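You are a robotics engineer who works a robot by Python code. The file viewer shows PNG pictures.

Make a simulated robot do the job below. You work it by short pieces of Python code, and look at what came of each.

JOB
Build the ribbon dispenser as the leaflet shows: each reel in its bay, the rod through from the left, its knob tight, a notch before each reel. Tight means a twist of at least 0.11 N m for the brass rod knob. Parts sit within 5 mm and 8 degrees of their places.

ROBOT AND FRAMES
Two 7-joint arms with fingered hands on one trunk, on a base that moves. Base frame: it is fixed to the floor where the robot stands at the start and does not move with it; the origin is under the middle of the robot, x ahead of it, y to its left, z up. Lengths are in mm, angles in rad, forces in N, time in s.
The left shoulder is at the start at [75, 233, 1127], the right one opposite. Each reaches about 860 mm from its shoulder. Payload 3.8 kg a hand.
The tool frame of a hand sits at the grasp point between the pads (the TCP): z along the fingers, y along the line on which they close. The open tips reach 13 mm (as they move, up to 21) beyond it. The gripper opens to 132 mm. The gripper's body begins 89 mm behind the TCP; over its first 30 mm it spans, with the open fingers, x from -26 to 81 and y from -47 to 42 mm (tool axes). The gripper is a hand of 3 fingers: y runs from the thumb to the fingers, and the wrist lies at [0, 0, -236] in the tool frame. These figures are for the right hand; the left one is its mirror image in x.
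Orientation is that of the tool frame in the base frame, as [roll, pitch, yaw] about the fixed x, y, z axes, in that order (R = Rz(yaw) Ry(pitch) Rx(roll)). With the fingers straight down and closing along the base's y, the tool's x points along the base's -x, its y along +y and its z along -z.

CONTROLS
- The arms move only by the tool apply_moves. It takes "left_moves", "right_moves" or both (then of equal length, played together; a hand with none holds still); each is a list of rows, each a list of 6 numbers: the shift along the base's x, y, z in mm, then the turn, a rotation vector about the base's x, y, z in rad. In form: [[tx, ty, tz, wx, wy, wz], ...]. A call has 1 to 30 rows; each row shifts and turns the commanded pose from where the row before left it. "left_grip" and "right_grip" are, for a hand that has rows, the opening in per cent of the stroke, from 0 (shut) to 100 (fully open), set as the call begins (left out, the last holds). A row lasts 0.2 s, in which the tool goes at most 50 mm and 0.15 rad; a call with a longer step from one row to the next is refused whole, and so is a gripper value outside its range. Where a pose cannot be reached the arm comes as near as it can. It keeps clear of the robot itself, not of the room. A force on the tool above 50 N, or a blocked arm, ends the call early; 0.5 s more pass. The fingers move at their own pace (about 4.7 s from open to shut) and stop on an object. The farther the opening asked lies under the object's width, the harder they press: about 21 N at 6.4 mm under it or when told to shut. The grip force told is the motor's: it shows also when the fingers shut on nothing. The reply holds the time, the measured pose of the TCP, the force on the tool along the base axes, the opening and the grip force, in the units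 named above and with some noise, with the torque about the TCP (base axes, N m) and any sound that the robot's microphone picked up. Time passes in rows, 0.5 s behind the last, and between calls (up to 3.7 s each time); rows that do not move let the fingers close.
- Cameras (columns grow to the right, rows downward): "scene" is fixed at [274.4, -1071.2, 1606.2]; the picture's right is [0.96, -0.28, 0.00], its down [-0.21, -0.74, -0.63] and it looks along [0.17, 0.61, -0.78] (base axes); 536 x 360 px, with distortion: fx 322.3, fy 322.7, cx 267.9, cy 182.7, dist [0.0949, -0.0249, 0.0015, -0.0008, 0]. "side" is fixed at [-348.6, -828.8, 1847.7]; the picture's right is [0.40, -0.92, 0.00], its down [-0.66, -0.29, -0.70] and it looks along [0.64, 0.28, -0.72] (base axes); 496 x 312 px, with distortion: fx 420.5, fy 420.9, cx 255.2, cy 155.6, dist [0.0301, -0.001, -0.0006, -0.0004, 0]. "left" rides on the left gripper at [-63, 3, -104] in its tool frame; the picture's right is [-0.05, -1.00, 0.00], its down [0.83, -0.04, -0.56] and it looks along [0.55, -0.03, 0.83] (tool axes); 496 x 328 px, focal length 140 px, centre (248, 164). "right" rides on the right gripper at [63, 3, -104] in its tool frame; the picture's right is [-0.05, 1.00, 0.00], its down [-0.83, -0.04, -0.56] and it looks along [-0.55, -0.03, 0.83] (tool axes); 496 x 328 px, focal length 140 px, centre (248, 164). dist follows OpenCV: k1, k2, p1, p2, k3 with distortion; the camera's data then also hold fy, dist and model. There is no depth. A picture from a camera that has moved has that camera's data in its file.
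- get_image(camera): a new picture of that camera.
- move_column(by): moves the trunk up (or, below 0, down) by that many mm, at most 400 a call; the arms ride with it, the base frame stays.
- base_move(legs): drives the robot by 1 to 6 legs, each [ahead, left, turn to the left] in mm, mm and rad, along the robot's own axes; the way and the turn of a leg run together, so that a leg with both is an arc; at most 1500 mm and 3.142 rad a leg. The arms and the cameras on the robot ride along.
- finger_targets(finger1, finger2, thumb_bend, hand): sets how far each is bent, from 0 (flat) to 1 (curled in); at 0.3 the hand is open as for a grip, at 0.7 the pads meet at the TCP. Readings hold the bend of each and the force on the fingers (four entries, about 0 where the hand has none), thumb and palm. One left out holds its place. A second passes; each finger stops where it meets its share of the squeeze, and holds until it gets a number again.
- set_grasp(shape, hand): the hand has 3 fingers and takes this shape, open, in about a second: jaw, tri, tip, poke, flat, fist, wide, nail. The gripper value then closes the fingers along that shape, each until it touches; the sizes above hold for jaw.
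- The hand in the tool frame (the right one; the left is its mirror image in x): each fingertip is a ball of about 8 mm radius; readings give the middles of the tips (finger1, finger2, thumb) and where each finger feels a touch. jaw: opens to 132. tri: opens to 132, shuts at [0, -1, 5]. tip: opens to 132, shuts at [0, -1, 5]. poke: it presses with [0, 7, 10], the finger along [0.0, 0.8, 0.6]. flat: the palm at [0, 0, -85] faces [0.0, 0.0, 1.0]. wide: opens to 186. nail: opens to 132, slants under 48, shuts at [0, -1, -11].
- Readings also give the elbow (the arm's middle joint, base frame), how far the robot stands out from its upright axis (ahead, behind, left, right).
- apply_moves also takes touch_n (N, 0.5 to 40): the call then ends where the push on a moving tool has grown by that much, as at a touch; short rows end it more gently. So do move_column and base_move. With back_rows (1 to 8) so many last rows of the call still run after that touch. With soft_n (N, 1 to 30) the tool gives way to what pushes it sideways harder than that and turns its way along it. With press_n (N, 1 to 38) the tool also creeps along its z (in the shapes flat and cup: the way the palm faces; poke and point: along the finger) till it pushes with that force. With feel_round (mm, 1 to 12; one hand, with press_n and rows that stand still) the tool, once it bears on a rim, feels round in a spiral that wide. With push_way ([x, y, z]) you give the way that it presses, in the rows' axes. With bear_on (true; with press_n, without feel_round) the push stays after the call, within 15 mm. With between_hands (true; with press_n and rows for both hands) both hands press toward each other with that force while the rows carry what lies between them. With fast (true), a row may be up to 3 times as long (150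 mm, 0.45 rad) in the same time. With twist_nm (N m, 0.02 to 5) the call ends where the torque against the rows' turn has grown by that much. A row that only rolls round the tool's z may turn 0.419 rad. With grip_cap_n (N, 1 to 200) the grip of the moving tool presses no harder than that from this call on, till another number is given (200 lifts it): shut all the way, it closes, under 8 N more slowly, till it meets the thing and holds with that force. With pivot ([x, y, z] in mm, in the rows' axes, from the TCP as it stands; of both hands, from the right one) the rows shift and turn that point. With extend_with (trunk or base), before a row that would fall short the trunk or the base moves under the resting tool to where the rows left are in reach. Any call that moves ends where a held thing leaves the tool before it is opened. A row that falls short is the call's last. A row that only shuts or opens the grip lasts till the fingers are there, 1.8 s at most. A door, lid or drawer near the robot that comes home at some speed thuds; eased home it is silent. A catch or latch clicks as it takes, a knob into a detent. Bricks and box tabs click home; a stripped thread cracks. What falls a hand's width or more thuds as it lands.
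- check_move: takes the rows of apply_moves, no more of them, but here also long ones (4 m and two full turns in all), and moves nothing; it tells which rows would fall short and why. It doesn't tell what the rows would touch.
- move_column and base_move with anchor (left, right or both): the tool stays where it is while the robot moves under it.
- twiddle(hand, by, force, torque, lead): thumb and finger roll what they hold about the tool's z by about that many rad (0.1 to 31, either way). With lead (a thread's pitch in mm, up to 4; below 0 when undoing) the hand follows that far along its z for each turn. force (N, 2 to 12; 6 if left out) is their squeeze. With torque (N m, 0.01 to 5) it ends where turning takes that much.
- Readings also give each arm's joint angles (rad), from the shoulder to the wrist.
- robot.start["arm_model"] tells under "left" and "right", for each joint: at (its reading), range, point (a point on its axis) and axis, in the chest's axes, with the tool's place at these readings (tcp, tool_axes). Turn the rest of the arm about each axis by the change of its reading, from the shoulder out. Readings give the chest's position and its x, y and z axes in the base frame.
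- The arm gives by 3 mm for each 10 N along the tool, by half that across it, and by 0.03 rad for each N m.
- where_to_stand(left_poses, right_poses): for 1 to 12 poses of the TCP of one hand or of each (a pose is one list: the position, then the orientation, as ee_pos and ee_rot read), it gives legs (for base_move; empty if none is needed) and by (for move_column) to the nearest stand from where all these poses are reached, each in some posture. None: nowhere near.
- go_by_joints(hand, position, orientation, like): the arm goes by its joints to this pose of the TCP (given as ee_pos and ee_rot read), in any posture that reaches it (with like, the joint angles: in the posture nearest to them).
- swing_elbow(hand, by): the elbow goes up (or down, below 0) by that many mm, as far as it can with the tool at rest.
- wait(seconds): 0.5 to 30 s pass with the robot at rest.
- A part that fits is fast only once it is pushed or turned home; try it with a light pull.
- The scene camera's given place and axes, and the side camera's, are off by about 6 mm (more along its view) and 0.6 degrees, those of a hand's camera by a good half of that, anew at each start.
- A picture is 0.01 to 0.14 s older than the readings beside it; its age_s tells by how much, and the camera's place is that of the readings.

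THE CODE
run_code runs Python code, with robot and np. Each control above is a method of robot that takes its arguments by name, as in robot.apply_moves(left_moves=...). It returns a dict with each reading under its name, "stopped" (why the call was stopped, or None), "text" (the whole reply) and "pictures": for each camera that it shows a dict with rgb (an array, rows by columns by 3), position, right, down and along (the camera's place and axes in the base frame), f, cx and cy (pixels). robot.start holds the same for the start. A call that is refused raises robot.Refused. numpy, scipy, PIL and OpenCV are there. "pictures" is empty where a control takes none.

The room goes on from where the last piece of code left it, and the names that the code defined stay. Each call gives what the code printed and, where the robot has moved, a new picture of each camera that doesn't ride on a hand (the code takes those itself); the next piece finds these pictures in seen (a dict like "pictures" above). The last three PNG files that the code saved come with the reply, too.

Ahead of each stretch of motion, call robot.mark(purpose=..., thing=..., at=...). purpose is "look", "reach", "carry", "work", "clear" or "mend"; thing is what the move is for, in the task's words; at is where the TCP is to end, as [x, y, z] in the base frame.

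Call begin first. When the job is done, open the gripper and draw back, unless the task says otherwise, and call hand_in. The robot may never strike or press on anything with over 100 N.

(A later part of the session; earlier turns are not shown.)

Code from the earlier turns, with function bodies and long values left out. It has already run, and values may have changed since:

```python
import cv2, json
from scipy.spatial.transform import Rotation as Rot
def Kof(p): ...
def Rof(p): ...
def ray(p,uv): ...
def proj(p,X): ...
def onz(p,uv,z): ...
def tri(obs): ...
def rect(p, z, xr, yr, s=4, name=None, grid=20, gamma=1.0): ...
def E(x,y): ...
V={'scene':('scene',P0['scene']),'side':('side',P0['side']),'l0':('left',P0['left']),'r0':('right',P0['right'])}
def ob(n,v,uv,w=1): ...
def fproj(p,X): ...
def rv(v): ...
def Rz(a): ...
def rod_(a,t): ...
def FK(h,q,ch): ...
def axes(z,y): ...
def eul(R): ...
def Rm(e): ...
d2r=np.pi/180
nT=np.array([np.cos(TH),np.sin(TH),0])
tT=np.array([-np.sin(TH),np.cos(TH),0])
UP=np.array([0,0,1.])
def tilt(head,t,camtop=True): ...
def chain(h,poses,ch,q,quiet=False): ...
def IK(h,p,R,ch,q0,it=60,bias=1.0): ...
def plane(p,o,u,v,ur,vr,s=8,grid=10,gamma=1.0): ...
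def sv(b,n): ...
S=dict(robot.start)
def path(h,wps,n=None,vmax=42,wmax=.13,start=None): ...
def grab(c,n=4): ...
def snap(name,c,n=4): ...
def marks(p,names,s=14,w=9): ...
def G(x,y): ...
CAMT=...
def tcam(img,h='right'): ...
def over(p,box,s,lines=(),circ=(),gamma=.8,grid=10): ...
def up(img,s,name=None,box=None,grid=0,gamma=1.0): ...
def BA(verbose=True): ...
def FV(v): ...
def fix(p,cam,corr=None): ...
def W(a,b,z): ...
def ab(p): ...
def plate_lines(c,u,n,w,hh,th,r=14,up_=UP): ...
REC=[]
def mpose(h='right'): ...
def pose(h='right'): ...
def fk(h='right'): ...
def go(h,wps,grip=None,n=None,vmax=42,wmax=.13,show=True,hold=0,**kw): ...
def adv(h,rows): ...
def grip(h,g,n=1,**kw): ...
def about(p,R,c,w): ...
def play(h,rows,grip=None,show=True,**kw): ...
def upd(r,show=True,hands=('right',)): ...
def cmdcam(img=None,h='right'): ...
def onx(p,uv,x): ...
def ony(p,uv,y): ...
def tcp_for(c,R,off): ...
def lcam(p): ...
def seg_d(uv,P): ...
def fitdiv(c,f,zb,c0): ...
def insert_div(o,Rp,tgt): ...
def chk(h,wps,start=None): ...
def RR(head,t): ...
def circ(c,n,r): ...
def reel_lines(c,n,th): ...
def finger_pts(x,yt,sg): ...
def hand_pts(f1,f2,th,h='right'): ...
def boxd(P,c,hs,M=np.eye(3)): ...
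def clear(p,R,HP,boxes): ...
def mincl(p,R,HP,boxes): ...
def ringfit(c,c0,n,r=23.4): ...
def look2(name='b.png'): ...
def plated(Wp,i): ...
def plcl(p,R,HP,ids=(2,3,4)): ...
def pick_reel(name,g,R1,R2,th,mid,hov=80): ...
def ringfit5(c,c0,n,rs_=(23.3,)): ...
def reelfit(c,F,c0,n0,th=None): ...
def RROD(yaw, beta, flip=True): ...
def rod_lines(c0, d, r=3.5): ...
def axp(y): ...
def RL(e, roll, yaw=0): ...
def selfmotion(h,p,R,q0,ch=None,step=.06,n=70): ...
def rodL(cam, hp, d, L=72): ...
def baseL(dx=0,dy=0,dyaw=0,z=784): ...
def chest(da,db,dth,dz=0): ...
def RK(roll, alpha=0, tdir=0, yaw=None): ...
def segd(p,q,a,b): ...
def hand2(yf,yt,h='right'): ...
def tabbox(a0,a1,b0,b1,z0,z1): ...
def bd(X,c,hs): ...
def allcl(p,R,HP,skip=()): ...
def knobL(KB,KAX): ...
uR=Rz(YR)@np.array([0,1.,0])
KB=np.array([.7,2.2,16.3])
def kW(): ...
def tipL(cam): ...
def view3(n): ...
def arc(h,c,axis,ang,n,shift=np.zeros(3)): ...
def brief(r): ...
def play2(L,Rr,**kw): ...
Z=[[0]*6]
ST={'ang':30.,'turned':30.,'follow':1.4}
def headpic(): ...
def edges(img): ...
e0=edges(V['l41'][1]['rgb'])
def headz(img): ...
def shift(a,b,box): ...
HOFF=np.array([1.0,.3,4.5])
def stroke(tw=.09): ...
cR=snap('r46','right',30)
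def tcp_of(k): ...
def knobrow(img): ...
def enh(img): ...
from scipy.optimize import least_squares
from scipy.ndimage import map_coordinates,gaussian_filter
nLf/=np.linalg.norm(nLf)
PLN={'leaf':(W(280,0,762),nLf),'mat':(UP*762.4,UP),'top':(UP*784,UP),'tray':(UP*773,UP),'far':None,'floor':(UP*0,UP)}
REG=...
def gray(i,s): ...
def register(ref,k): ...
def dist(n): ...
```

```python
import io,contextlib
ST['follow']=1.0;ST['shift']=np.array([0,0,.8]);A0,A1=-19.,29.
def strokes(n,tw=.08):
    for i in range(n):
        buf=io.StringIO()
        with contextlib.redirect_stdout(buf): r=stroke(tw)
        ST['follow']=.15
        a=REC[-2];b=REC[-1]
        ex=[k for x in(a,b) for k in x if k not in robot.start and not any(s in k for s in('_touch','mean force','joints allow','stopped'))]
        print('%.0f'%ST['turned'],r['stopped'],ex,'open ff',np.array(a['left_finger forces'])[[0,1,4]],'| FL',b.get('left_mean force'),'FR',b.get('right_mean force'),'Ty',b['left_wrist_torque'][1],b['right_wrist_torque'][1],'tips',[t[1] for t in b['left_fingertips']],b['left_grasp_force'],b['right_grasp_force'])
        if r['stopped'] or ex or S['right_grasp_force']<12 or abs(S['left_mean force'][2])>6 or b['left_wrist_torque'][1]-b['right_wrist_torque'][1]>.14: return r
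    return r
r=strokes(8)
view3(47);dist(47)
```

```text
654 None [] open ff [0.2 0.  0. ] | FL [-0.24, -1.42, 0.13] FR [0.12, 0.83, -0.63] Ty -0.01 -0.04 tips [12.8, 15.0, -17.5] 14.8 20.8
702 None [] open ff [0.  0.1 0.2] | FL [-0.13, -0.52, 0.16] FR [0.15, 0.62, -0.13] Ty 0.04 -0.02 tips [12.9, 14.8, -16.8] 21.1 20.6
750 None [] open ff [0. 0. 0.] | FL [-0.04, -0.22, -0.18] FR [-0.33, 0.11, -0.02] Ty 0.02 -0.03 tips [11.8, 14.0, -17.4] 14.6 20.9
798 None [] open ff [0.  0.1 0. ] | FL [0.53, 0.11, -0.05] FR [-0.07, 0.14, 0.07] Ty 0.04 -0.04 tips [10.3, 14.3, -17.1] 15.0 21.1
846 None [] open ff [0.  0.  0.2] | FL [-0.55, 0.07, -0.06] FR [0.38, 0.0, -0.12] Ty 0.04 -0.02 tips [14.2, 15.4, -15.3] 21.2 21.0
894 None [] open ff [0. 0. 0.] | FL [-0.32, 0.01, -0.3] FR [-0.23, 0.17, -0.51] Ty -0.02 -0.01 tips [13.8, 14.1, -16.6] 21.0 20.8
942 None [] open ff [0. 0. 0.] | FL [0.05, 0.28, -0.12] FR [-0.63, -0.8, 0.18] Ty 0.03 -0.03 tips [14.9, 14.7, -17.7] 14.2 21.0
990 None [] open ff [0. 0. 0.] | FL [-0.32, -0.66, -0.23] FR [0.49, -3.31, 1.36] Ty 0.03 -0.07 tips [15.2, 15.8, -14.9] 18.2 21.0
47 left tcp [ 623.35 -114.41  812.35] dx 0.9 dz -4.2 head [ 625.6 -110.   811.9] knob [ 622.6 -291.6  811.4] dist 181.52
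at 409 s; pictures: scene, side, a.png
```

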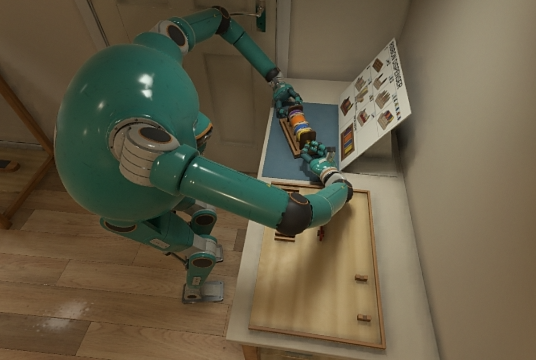

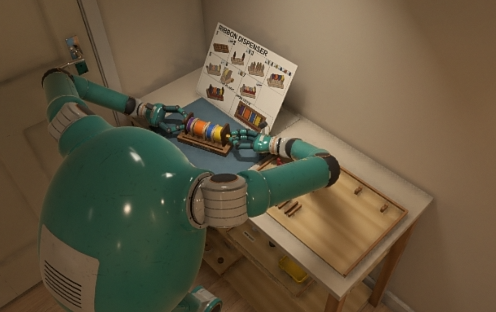

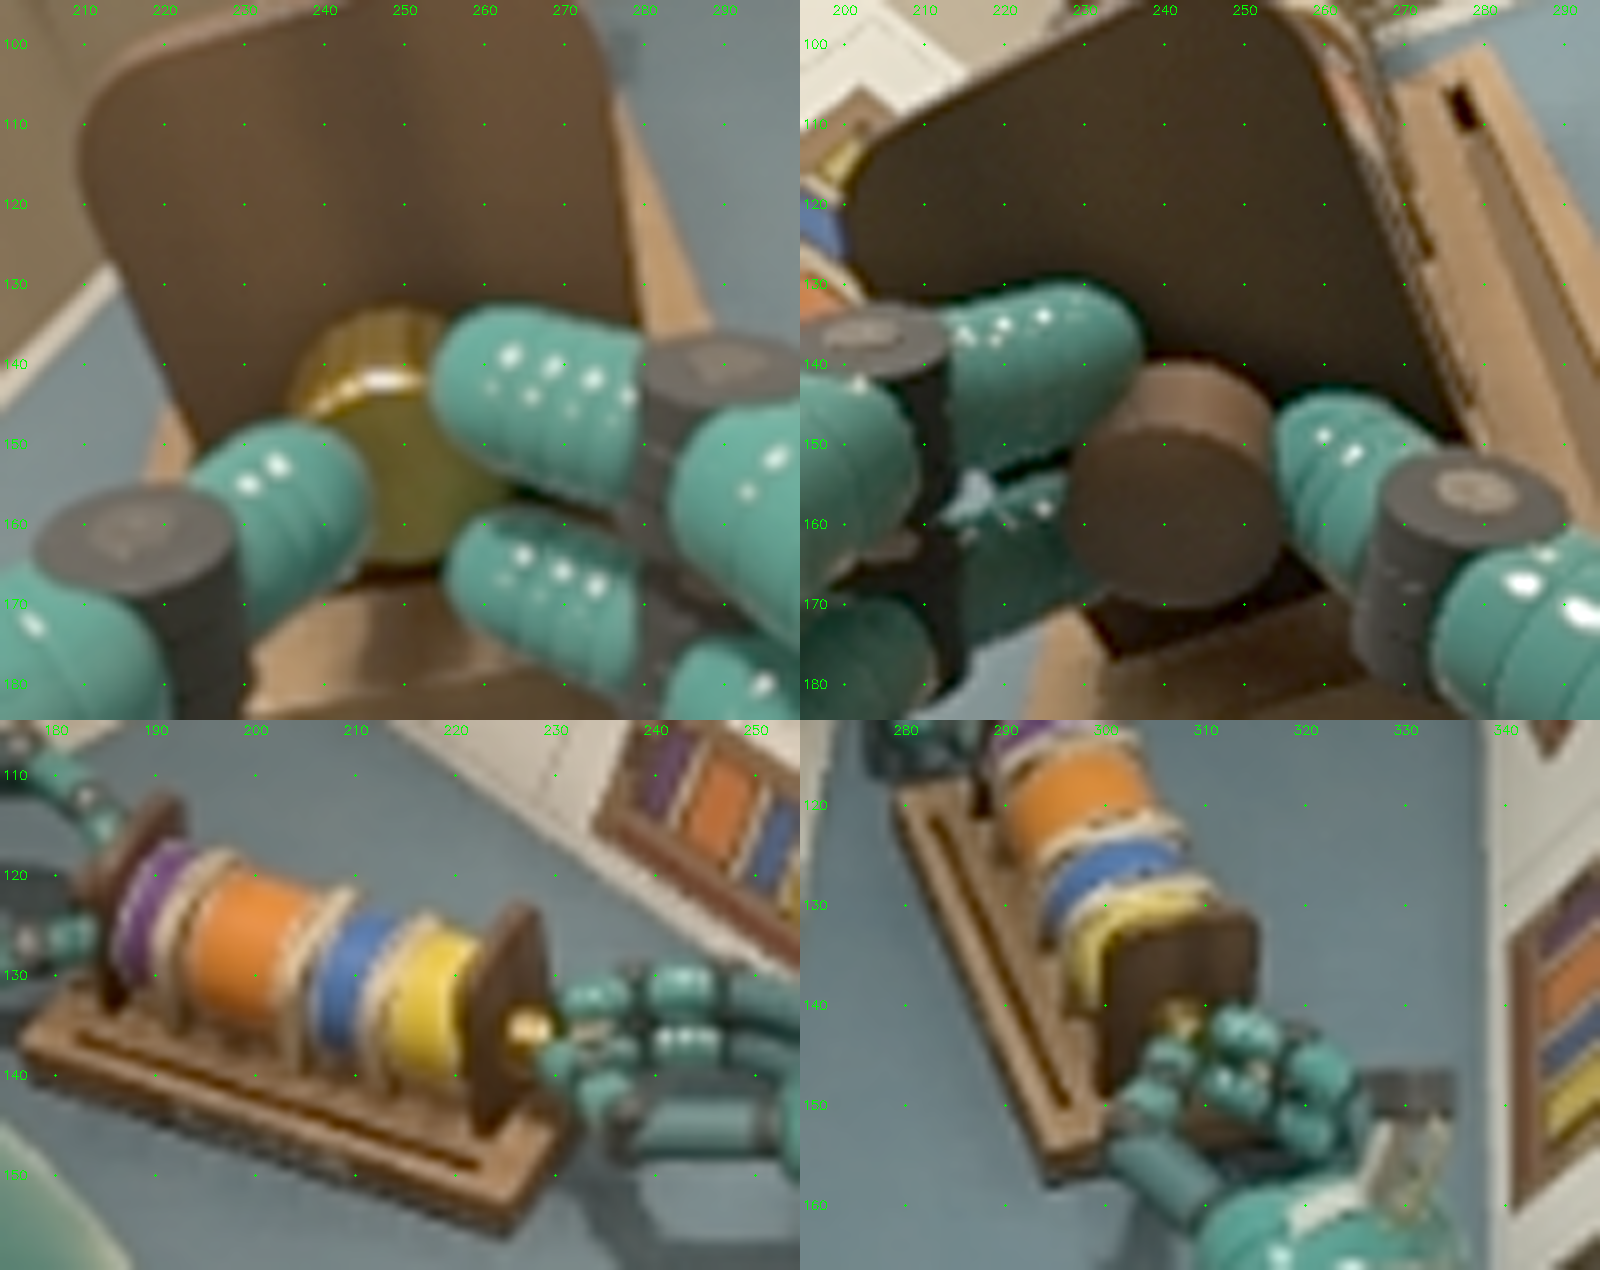

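```python
REG0={h:list(v) for h,v in REG.items()}
REG={h:[x for x in v if x[0]!='top'] for h,v in REG0.items()}
for n in(41,42,43,45,47): dist(n)
print('side shift',shift(V['s45'][1]['rgb'],V['s47'][1]['rgb'],(173,133,186,144)),shift(V['s45'][1]['rgb'],V['s47'][1]['rgb'],(216,147,230,159)),shift(V['s30'][1]['rgb'],V['s47'][1]['rgb'],(216,147,230,159)))
cD=FV('s47');X=np.array([570,-310,784.]);print(fproj(cD,X+[0,1,0])-fproj(cD,X),fproj(cD,X+[1,0,0])-fproj(cD,X))
print(pose('right')[0],mpose('right')[0],fk('right')[0],register('r46','r47')[0],S['right_fingertips'],S['right_touch'])
print(pose('left')[0],mpose('left')[0],fk('left')[0])
HPk=hand2(17,16.5);HPk[51:55,3]=[30,31,32,35]
HPo=hand2(23,23);HPo[51:55,3]=[30,31,32,35]
for al,de,ro in((8.2,10,13),(7,5,15),(6.5,5,15),(6.5,15,15)):
    R=RK(ro,al,ro+de,-.012);p=tcp_for([623,-302.7,811.8],R,[0,2.2,4.7])
    T=np.array([[12,16.5,4.8],[-12,16.5,4.8],[0,-16,3.7]])
    print(al,de,ro,p.round(1),allcl(p,R,HPk),allcl(p,R,HPo),((p+T@R.T)[:,1]+294).round(1))
```

```text
41 left tcp [ 624.08 -113.18  811.21] dx 0.0 dz -0.0 head [ 626.7 -113.   811.6] knob [ 621.7 -297.1  811.1] dist 184.02
42 left tcp [ 624.37 -114.17  812.19] dx -0.0 dz -0.6 head [ 624.2 -113.5  811. ] knob [ 622.3 -297.7  811.1] dist 184.24
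43 left tcp [ 622.75 -114.62  812.55] dx 1.4 dz -1.4 head [ 623.1 -113.   810.2] knob [ 621.6 -296.   811.4] dist 182.98
45 left tcp [ 623.83 -114.59  811.7 ] dx -0.6 dz -0.2 head [ 622.6 -114.4  810.6] knob [ 621.7 -296.8  811.4] dist 182.38
47 left tcp [ 623.31 -114.31  812.2 ] dx 0.9 dz -4.2 head [ 625.5 -110.   811.7] knob [ 622.6 -291.6  811.4] dist 181.60
side shift [-0.32 -0.11] [-0.23  0.03] [-0.4  -0.01]
[-0.25 -0.08] [ 0.13 -0.18]
[ 619.82 -310.52  814.56] [ 621.8 -312.8  813.9] [ 619.51 -312.8   816.4 ] [ 621.09 -313.36  814.09] [[11.7, 12.8, 5.7], [-12.4, 14.5, 4.3], [-0.2, -10.9, 1.9]] [[6.9, 11.6, 11.6], [-7.0, 12.2, 12.2], [-1.1, -11.0, 11.0]]
[ 622.63 -113.86  812.57] [ 623.4 -114.1  813.2] [ 621.46 -111.93  814.95]
8.2 10 13 [ 621.1 -307.4  812.9] {'bar': 10.3, 'pl4': 1.6, 'base': 4.4} {'bar': 10.3, 'pl4': 1.5, 'base': 3.1} [ -6.8 -10.1  -9.9]
7 5 15 [ 621.  -307.4  812.9] {'bar': 6.4, 'pl4': 2.0, 'base': 3.7} {'bar': 6.4, 'pl4': 2.0, 'base': 2.3} [ -7.2 -10.   -9.7]
6.5 5 15 [ 621.  -307.4  812.9] {'bar': 4.9, 'pl4': 2.1, 'base': 3.6} {'bar': 4.9, 'pl4': 2.1, 'base': 2.2} [-7.3 -9.9 -9.7]
6.5 15 15 [ 621.1 -307.4  812.8] {'bar': 6.2, 'pl4': 1.9, 'base': 3.4} {'bar': 6.2, 'pl4': 1.8, 'base': 2.0} [ -7.1  -9.6 -10. ]
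at 409 s; pictures: none, as the robot has not moved
```

```python
RKn=RK(13,7.2,19,-.015);pKn=np.array([620.3,-307.3,813.9])
robot.mark(purpose='mend',thing='brass rod knob (grip it anew)',at=pKn.round().tolist())
p,R=pose('left');c=p+R@HOFF
L=Z+arc('left',c,-uR,(A0-ST['ang'])*d2r,7,uR*3.2-UP*.8)
Rr=Z*4+path('right',[(pKn,RKn)],n=4)
r=play2(L,Rr,left_grip=21,right_grip=22);ST['ang']=A0
view3(48)
if not r['stopped']:
    r=play2(Z*3+[list(-uR*1.2)+[0,0,0]]*2+Z*2,None,left_grip=0)
    A=up(grab('right',4)['rgb'],8,None,(200,110,300,195),10,gamma=.6)
    sv(A,'b.png');print(S['right_fingertips'],S['left_fingertips'])
```

```text
t 411.9 None []
   l y -110.1/-109.5 F [0.1, 1.1, -1.0] T [-0.01, 0.01, 0.03] w 29.1 ff [0.  0.1 0. ]
   r y -308.7/-308.4 F [-0.5, 0.0, -0.4] T [-0.04, 0.0, -0.03] w 28.3 ff [0.  0.1 0.1]
t 414.2 None []
   l y -112.9/-111.6 F [-0.05, -0.03, 0.44] T [-0.01, -0.01, 0.03] w 16.2 ff [ 8.5  8.5 14.9]
   r y -308.7/-308.5 F [0.65, 0.19, 0.03] T [0.01, 0.0, 0.0] w 28.3 ff [0. 0. 0.]
[[12.3, 22.2, 6.0], [-11.9, 22.9, 6.0], [-0.7, -24.5, 4.3]] [[-11.7, 14.1, 4.3], [12.1, 16.5, 5.5], [-0.2, -16.2, 3.6]]
at 414 s; pictures: scene, side, a.png, b.png
```

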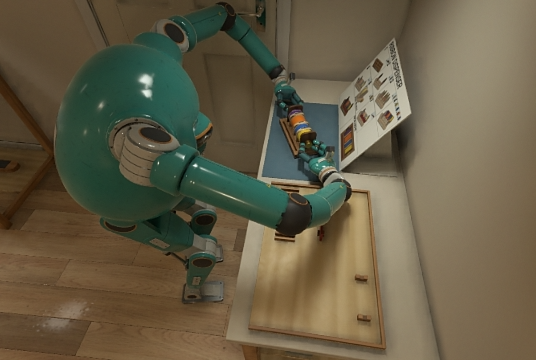

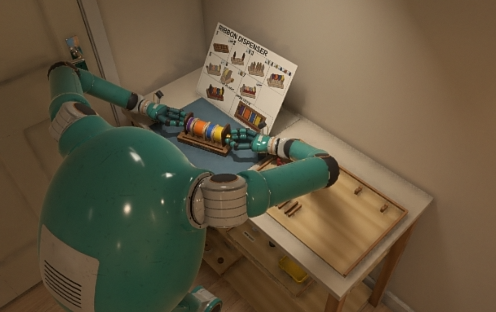

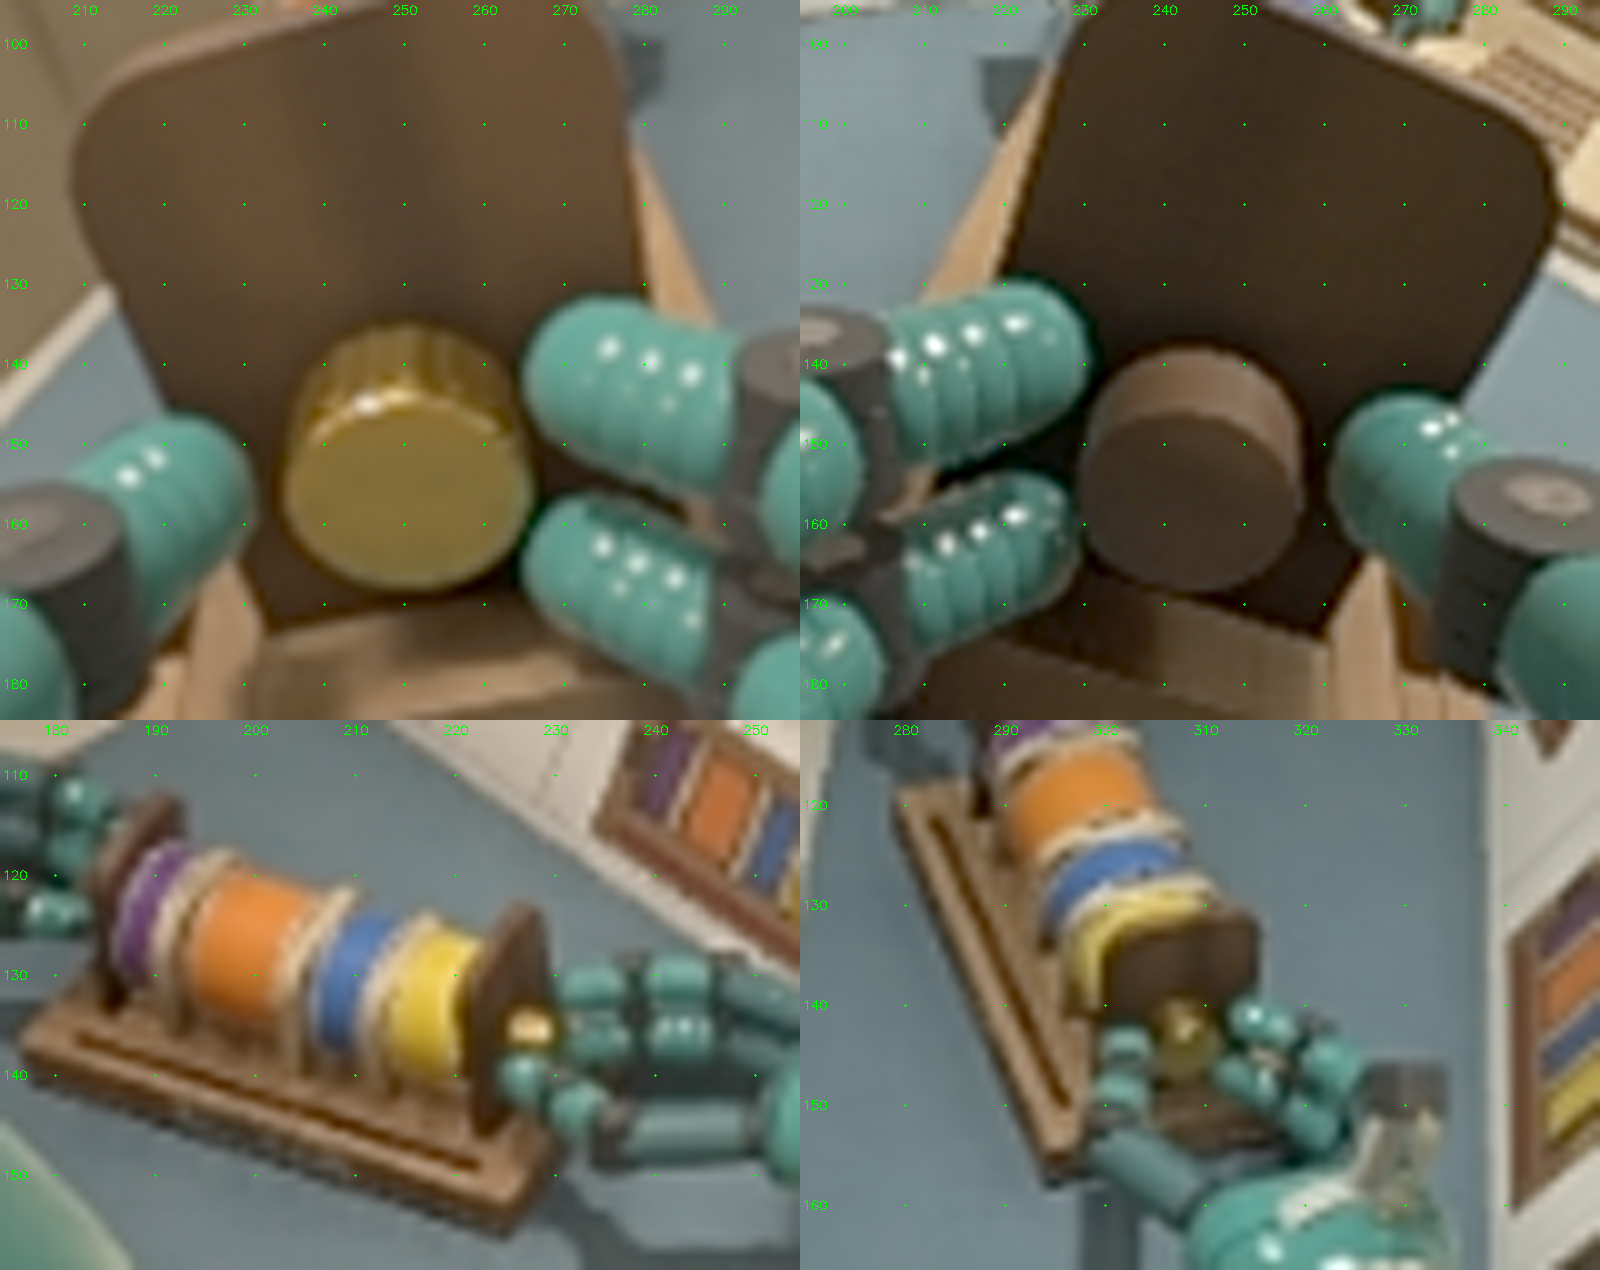

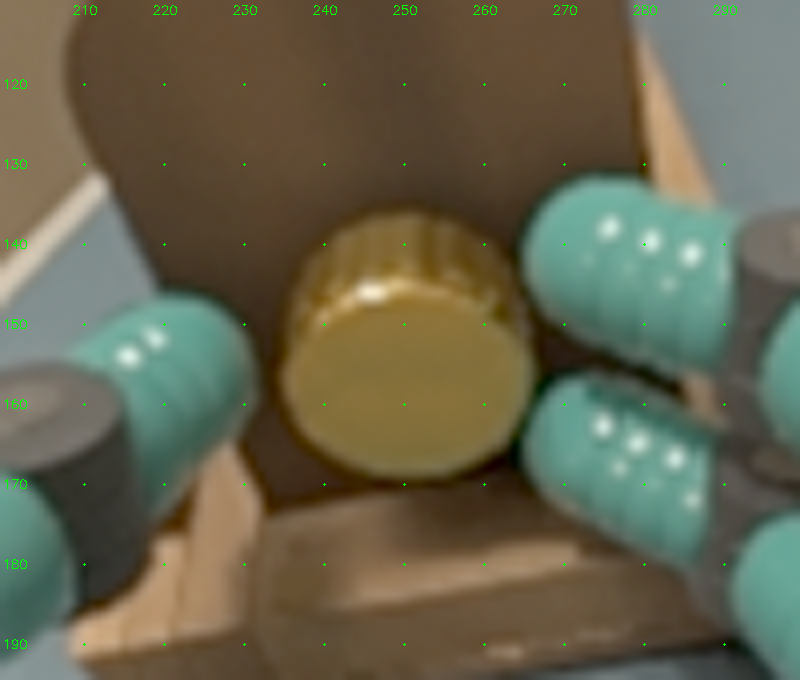

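```python
r=play2(None,[list(uR*.7+UP*.15)+[0,0,0]]*3+Z*2)
r=play2(None,Z,right_grip=0)
print(S['right_fingertips'],S['right_touch'],S['right_grasp_force'])
b=grab('right',4)['rgb'];print(knobrow(b))
sv(up(b,8,None,(200,110,300,195),10,gamma=.6),'b.png')
```

```text
t 415.3 None []
   l y -112.7/-111.3 F [0.32, 0.23, 0.64] T [0.0, 0.02, 0.0] w 16.2 ff [ 8.5  8.7 15. ]
   r y -306.7/-305.8 F [-0.13, 0.22, -0.11] T [0.02, 0.01, 0.0] w 28.3 ff [0.3 0.1 0. ]
t 416.5 None []
   l y -113.2/-111.6 F [0.42, 0.39, 0.67] T [0.0, 0.0, 0.05] w 16.2 ff [ 8.7  8.8 14.9]
   r y -306.4/-305.3 F [0.41, 0.04, -0.07] T [0.02, -0.01, -0.07] w 17.8 ff [ 6.6  8.1 14. ]
[[12.1, 15.0, 5.2], [-11.9, 15.5, 5.1], [-0.3, -17.7, 3.5]] [[8.0, 11.5, 5.3], [-8.5, 11.8, 5.2], [0.6, -11.1, 3.9]] 15.1
(np.float64(138.4), np.float64(171.7))
at 417 s; pictures: scene, side, b.png
```

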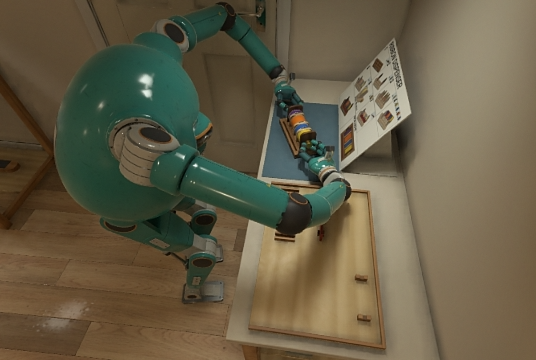

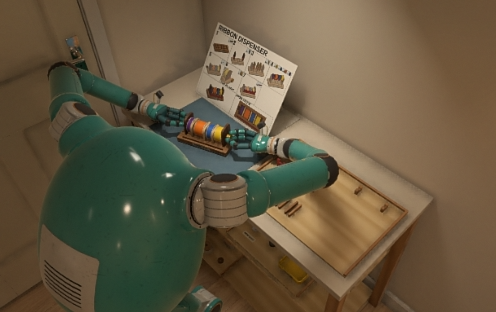

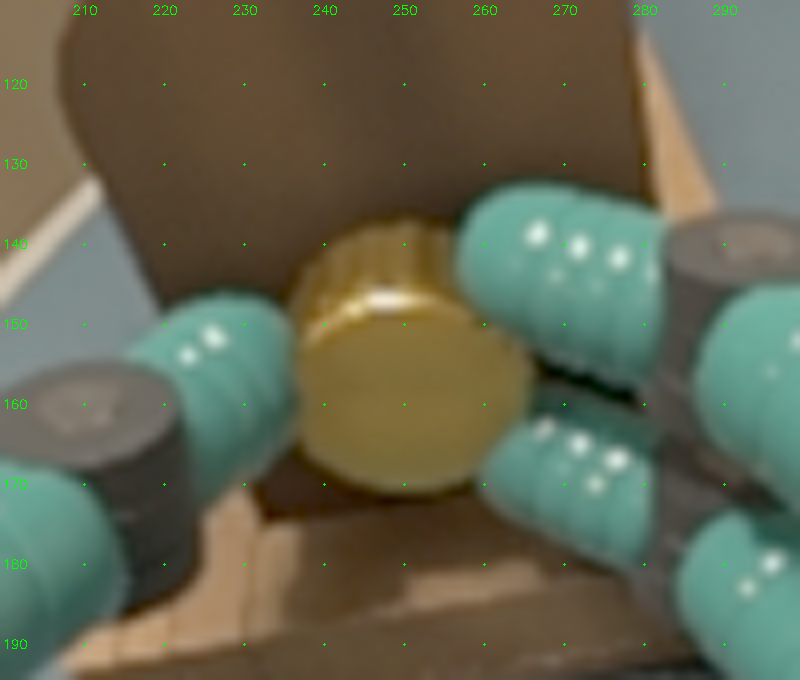

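```python
robot.mark(purpose='work',thing='brass rod knob (screw it tight)',at=pose('left')[0].round().tolist())
def turn(tw,pre=2,**kw):
    p,R0=pose('left');c=p+R0@HOFF
    r=play2(Z*pre+arc('left',c,-uR,(A1-ST['ang'])*d2r,7,UP*.8-uR*ST['lead'])+Z*2,None,twist_nm=tw,**kw)
    da=Rot.from_matrix(pose('left')[1]@R0.T).as_rotvec()@-uR/d2r
    ST['ang']+=da;ST['turned']+=da;return r
def stroke(tw=.08):
    if ST['ang']<A0+1: return turn(tw,0)
    p,R=pose('left');c=p+R@HOFF
    r=play2(Z+arc('left',c,-uR,(A0-ST['ang'])*d2r,7,ST['shift']-UP*.8),None,left_grip=21);ST['shift']=np.zeros(3)
    if r['stopped']: return r
    ST['ang']=A0
    return turn(tw,2,left_grip=0)
def strokes(n,tw=.08):
    for i in range(n):
        with contextlib.redirect_stdout(io.StringIO()): r=stroke(tw)
        a=REC[-2];b=REC[-1]
        ex=[k for x in(a,b) for k in x if k not in robot.start and not any(s in k for s in('_touch','mean force','joints allow','stopped'))]
        print('%.0f'%ST['turned'],r['stopped'],ex,'open',np.array(a['left_finger forces'])[[0,1,4]],'FL',b.get('left_mean force'),'FR',b.get('right_mean force'),'Ty',b['left_wrist_torque'][1],b['right_wrist_torque'][1],[t[1] for t in b['left_fingertips']],[t[1] for t in b['right_fingertips']],b['left_grasp_force'],b['right_grasp_force'])
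        edge=max(t[2] for h in('left','right') for t in b[h+'_touch'] if t is not None)
        if r['stopped'] or ex or edge>7.5 or S['right_grasp_force']<10 or abs(S['left_mean force'][2])>6 or b['left_wrist_torque'][1]-b['right_wrist_torque'][1]>.14: print('edge',edge);return r
    return r
ST['lead']=.12
r=strokes(9)
view3(49)
if ST['ang']>25: dist(49)
```

```text
1038 None [] open [ 8.7  8.8 14.9] FL [-0.7, -1.11, 0.24] FR [-0.28, 1.3, -0.37] Ty 0.03 -0.03 [14.1, 16.5, -16.2] [15.0, 17.2, -16.7] 17.0 14.9
1086 None [] open [0.1 0.  0.1] FL [0.42, -1.8, -0.29] FR [-0.18, 1.99, -0.03] Ty 0.04 -0.03 [12.9, 14.1, -15.9] [15.0, 16.9, -16.7] 21.1 14.9
1122 stopped in row 8 (left hand): the torque grew by the amount asked; the commanded pose is now the measured one [] open [0. 0. 0.] FL None FR None Ty 0.06 -0.05 [14.5, 14.5, -15.4] [14.6, 15.7, -16.7] 20.8 20.3
edge 5.2
at 430 s; pictures: scene, side, a.png
```

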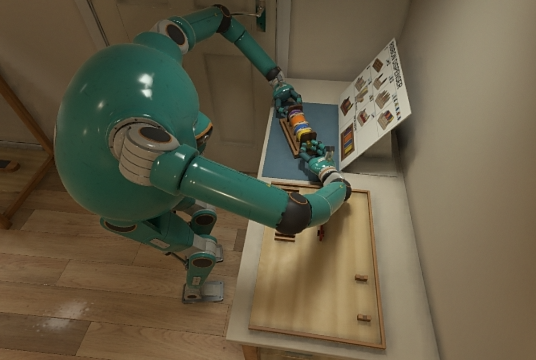

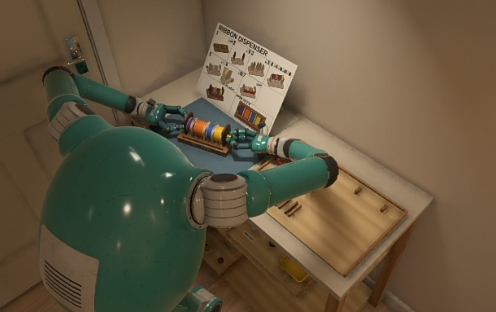

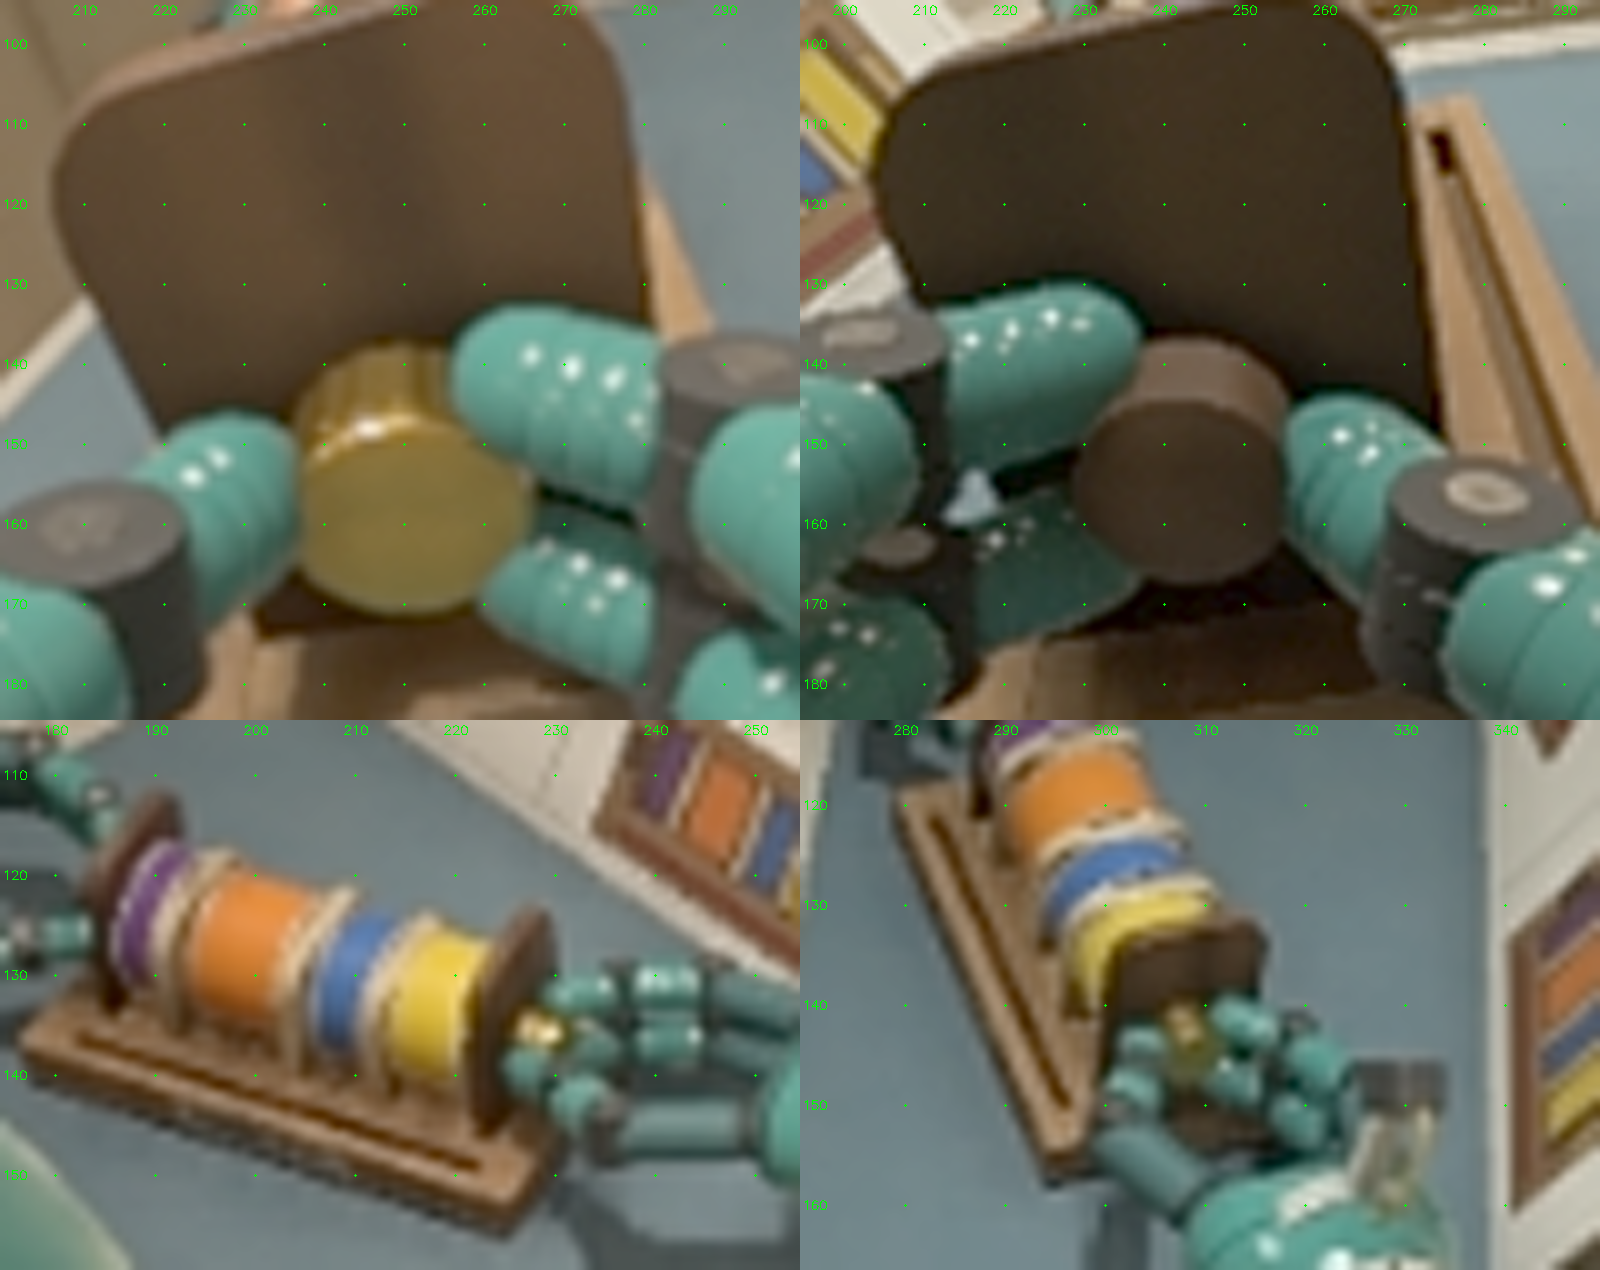

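```python
def torq(n=5):
    TL=[];TR=[]
    for i in range(n):
        r=robot.wait(seconds=.5)
        with contextlib.redirect_stdout(io.StringIO()): upd(r,False)
        TL.append(r['left_wrist_torque']);TR.append(r['right_wrist_torque'])
    TL=np.array(TL);TR=np.array(TR)
    print('ang %.1f'%ST['ang'],'TL',TL[:,1],'%.3f'%(TL.mean(0)@uR),'TR',TR[:,1],'%.3f'%(TR.mean(0)@uR),'FL',S['left_mean force'],'FR',S['right_mean force'],'g',S['left_grasp_force'],S['right_grasp_force'],'\n  ',S['left_touch'],S['right_touch'],S['left_finger forces'],S['right_finger forces'])
    return TL.mean(0)@uR,-TR.mean(0)@uR
op=[r for r in REC[-70:] if r['left_grasp_force']<1 and max(r['left_finger forces'])<.3]
print('baseline open',np.mean([r['left_wrist_torque'] for r in op],0)*100,np.mean([r['right_wrist_torque'] for r in op],0)*100,len(op))
torq(3)
def step(deg,n=3,tw=.13):
    p,R0=pose('left');c=p+R0@HOFF
    r=play2(arc('left',c,-uR,deg*d2r,n)+Z*2,None,twist_nm=tw)
    da=Rot.from_matrix(pose('left')[1]@R0.T).as_rotvec()@-uR/d2r
    ST['ang']+=da;ST['turned']+=da;return r
r=step(8,5,.1);torq(4)
```

```text
baseline open [-0.17  0.56  0.22] [-0.22  0.94 -1.78] 18
ang 17.0 TL [0.08 0.06 0.09] 0.077 TR [-0.08 -0.04 -0.08] -0.067 FL [0.03, -0.43, -0.41] FR [0.51, 0.61, -0.13] g 20.9 21.0 
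   [[-7.9, 10.9, 5.2], [7.8, 10.8, 3.8], [-0.5, -9.8, 3.2]] [[7.6, 11.4, 5.2], [-8.5, 11.8, 4.8], [-0.3, -11.0, 3.4]] [11.2, 12.0, 0.0, 0.0, 18.8, 0.1] [11.5, 10.9, 0.0, 0.1, 19.7, 0.0]
t 434.2 None []
   l y -112.0/-112.8 F [-0.11, -0.27, 0.01] T [-0.02, 0.14, -0.02] w 16.8 ff [10.5 12.4 19. ]
   r y -306.9/-305.7 F [0.32, -0.12, 0.21] T [-0.06, -0.14, -0.05] w 16.7 ff [12.9 11.1 20.3]
ang 25.0 TL [0.17 0.17 0.1  0.15] 0.147 TR [-0.12 -0.11 -0.12 -0.14] -0.123 FL [-0.38, -0.05, -0.16] FR [-0.08, -0.07, -0.06] g 20.8 20.6 
   [[-9.1, 10.8, 5.5], [7.3, 10.0, 3.8], [-0.3, -11.0, 3.4]] [[8.3, 11.0, 4.6], [-7.8, 12.2, 4.6], [-0.2, -10.9, 3.2]] [10.2, 12.0, 0.0, 0.0, 18.6, 0.1] [12.7, 11.0, 0.1, 0.0, 20.2, 0.1]
at 436 s; pictures: scene, side
```

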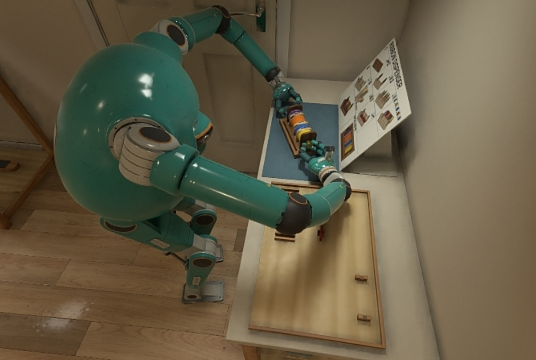

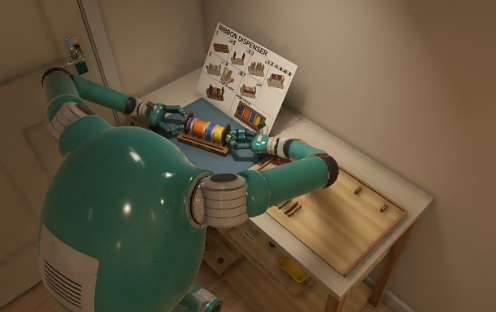

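```python
r=step(4.5,3,.08);torq(4)
print([k for x in REC[-12:] for k in x if k not in robot.start and not any(s in k for s in('_touch','mean force','joints allow','stopped'))])
view3(50);dist(50)
```

```text
t 437.6 None []
   l y -113.9/-112.6 F [-0.43, -0.21, -0.01] T [0.03, 0.15, -0.01] w 16.1 ff [10.4 12.1 18.9]
   r y -306.0/-305.7 F [0.22, -0.24, -0.29] T [0.01, -0.18, -0.04] w 16.9 ff [12.2 11.4 19.7]
ang 29.5 TL [0.16 0.16 0.17 0.16] 0.163 TR [-0.16 -0.14 -0.19 -0.17] -0.165 FL [-0.36, -0.16, 0.18] FR [0.52, -0.09, -0.25] g 21.1 21.0 
   [[-8.8, 10.0, 5.0], [7.7, 9.5, 3.4], [0.5, -9.6, 3.6]] [[7.6, 11.0, 5.5], [-8.8, 13.0, 5.0], [0.7, -10.9, 3.3]] [10.9, 12.2, 0.0, 0.1, 19.1, 0.0] [12.4, 11.5, 0.0, 0.1, 19.6, 0.1]
[]
50 left tcp [ 623.21 -114.37  812.96] dx -1.8 dz -2.1 head [ 623.4 -112.3  814.1] knob [ 622.7 -293.6  811.5] dist 181.29
at 440 s; pictures: scene, side, a.png
```

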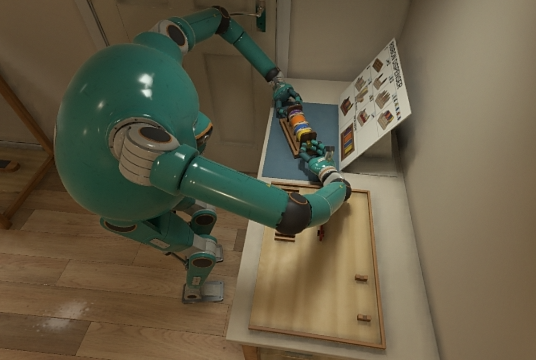

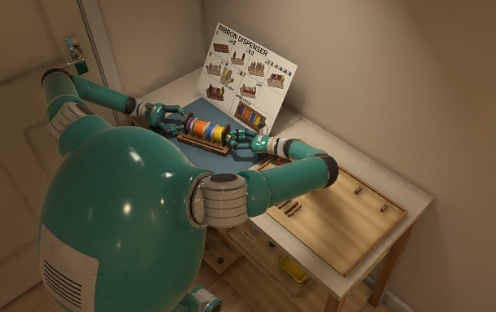

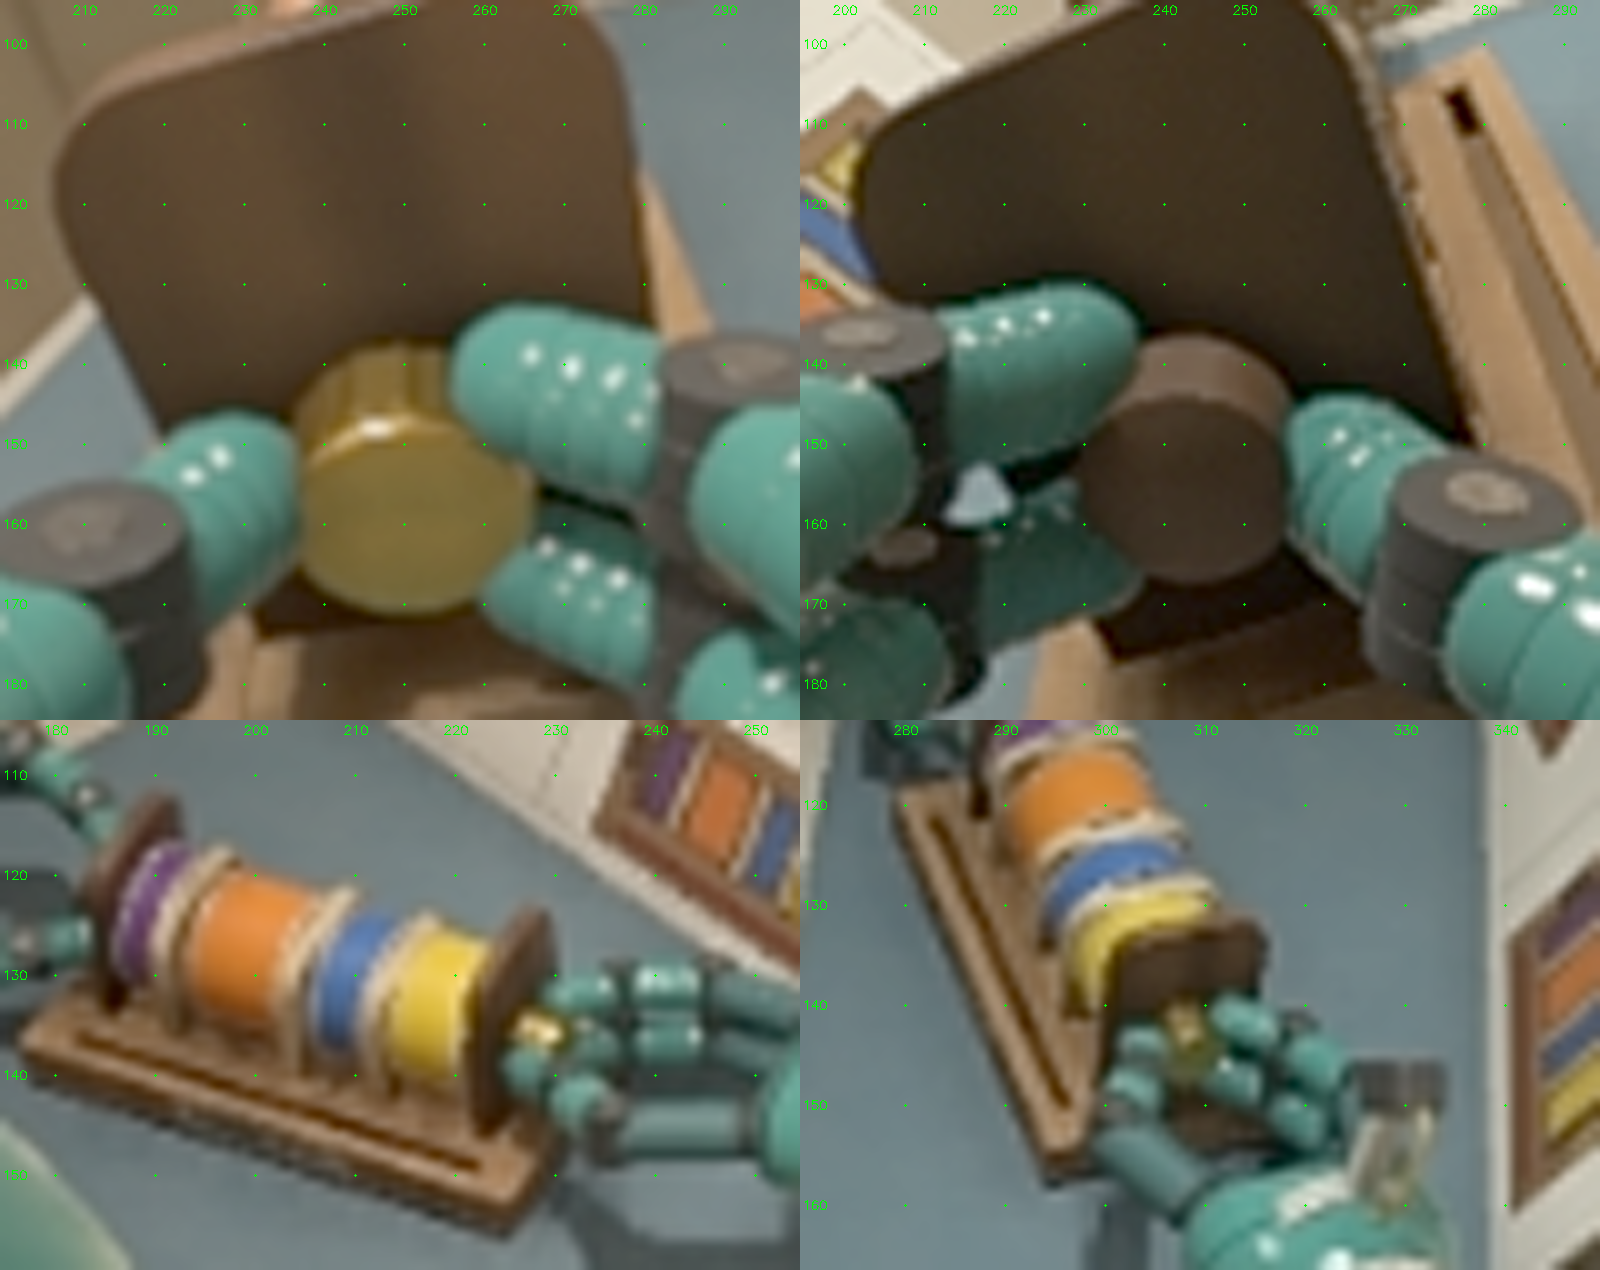

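```python
c=FV('r34')
sv(np.vstack([plane(c,W(0,0,807.5),-tT,nT,(215,405),(200,235),s=8,grid=10,gamma=.7),plane(FV('r7'),W(214.9,0,0),-tT,UP,(215,405),(760,820),s=8,grid=10,gamma=.7),plane(FV('s30'),W(214.9,0,0),-tT,UP,(215,405),(760,820),s=8,grid=10,gamma=.7),plane(FV('side2'),W(214.9,0,0),-tT,UP,(215,405),(760,820),s=8,grid=10,gamma=.7)]),'a.png')
uL=W(432,0,1025)-W(280,0,762);uL/=np.linalg.norm(uL)
sv(np.hstack([plane(FV('l50'),W(280,0,762),-tT,uL,(-110,20),(90,200),s=6,grid=0,gamma=.8),plane(FV('l31'),W(280,0,762),-tT,uL,(-270,-130),(0,110),s=6,grid=0,gamma=.8)]),'b.png')
```

```text
at 440 s; pictures: a.png, b.png
```

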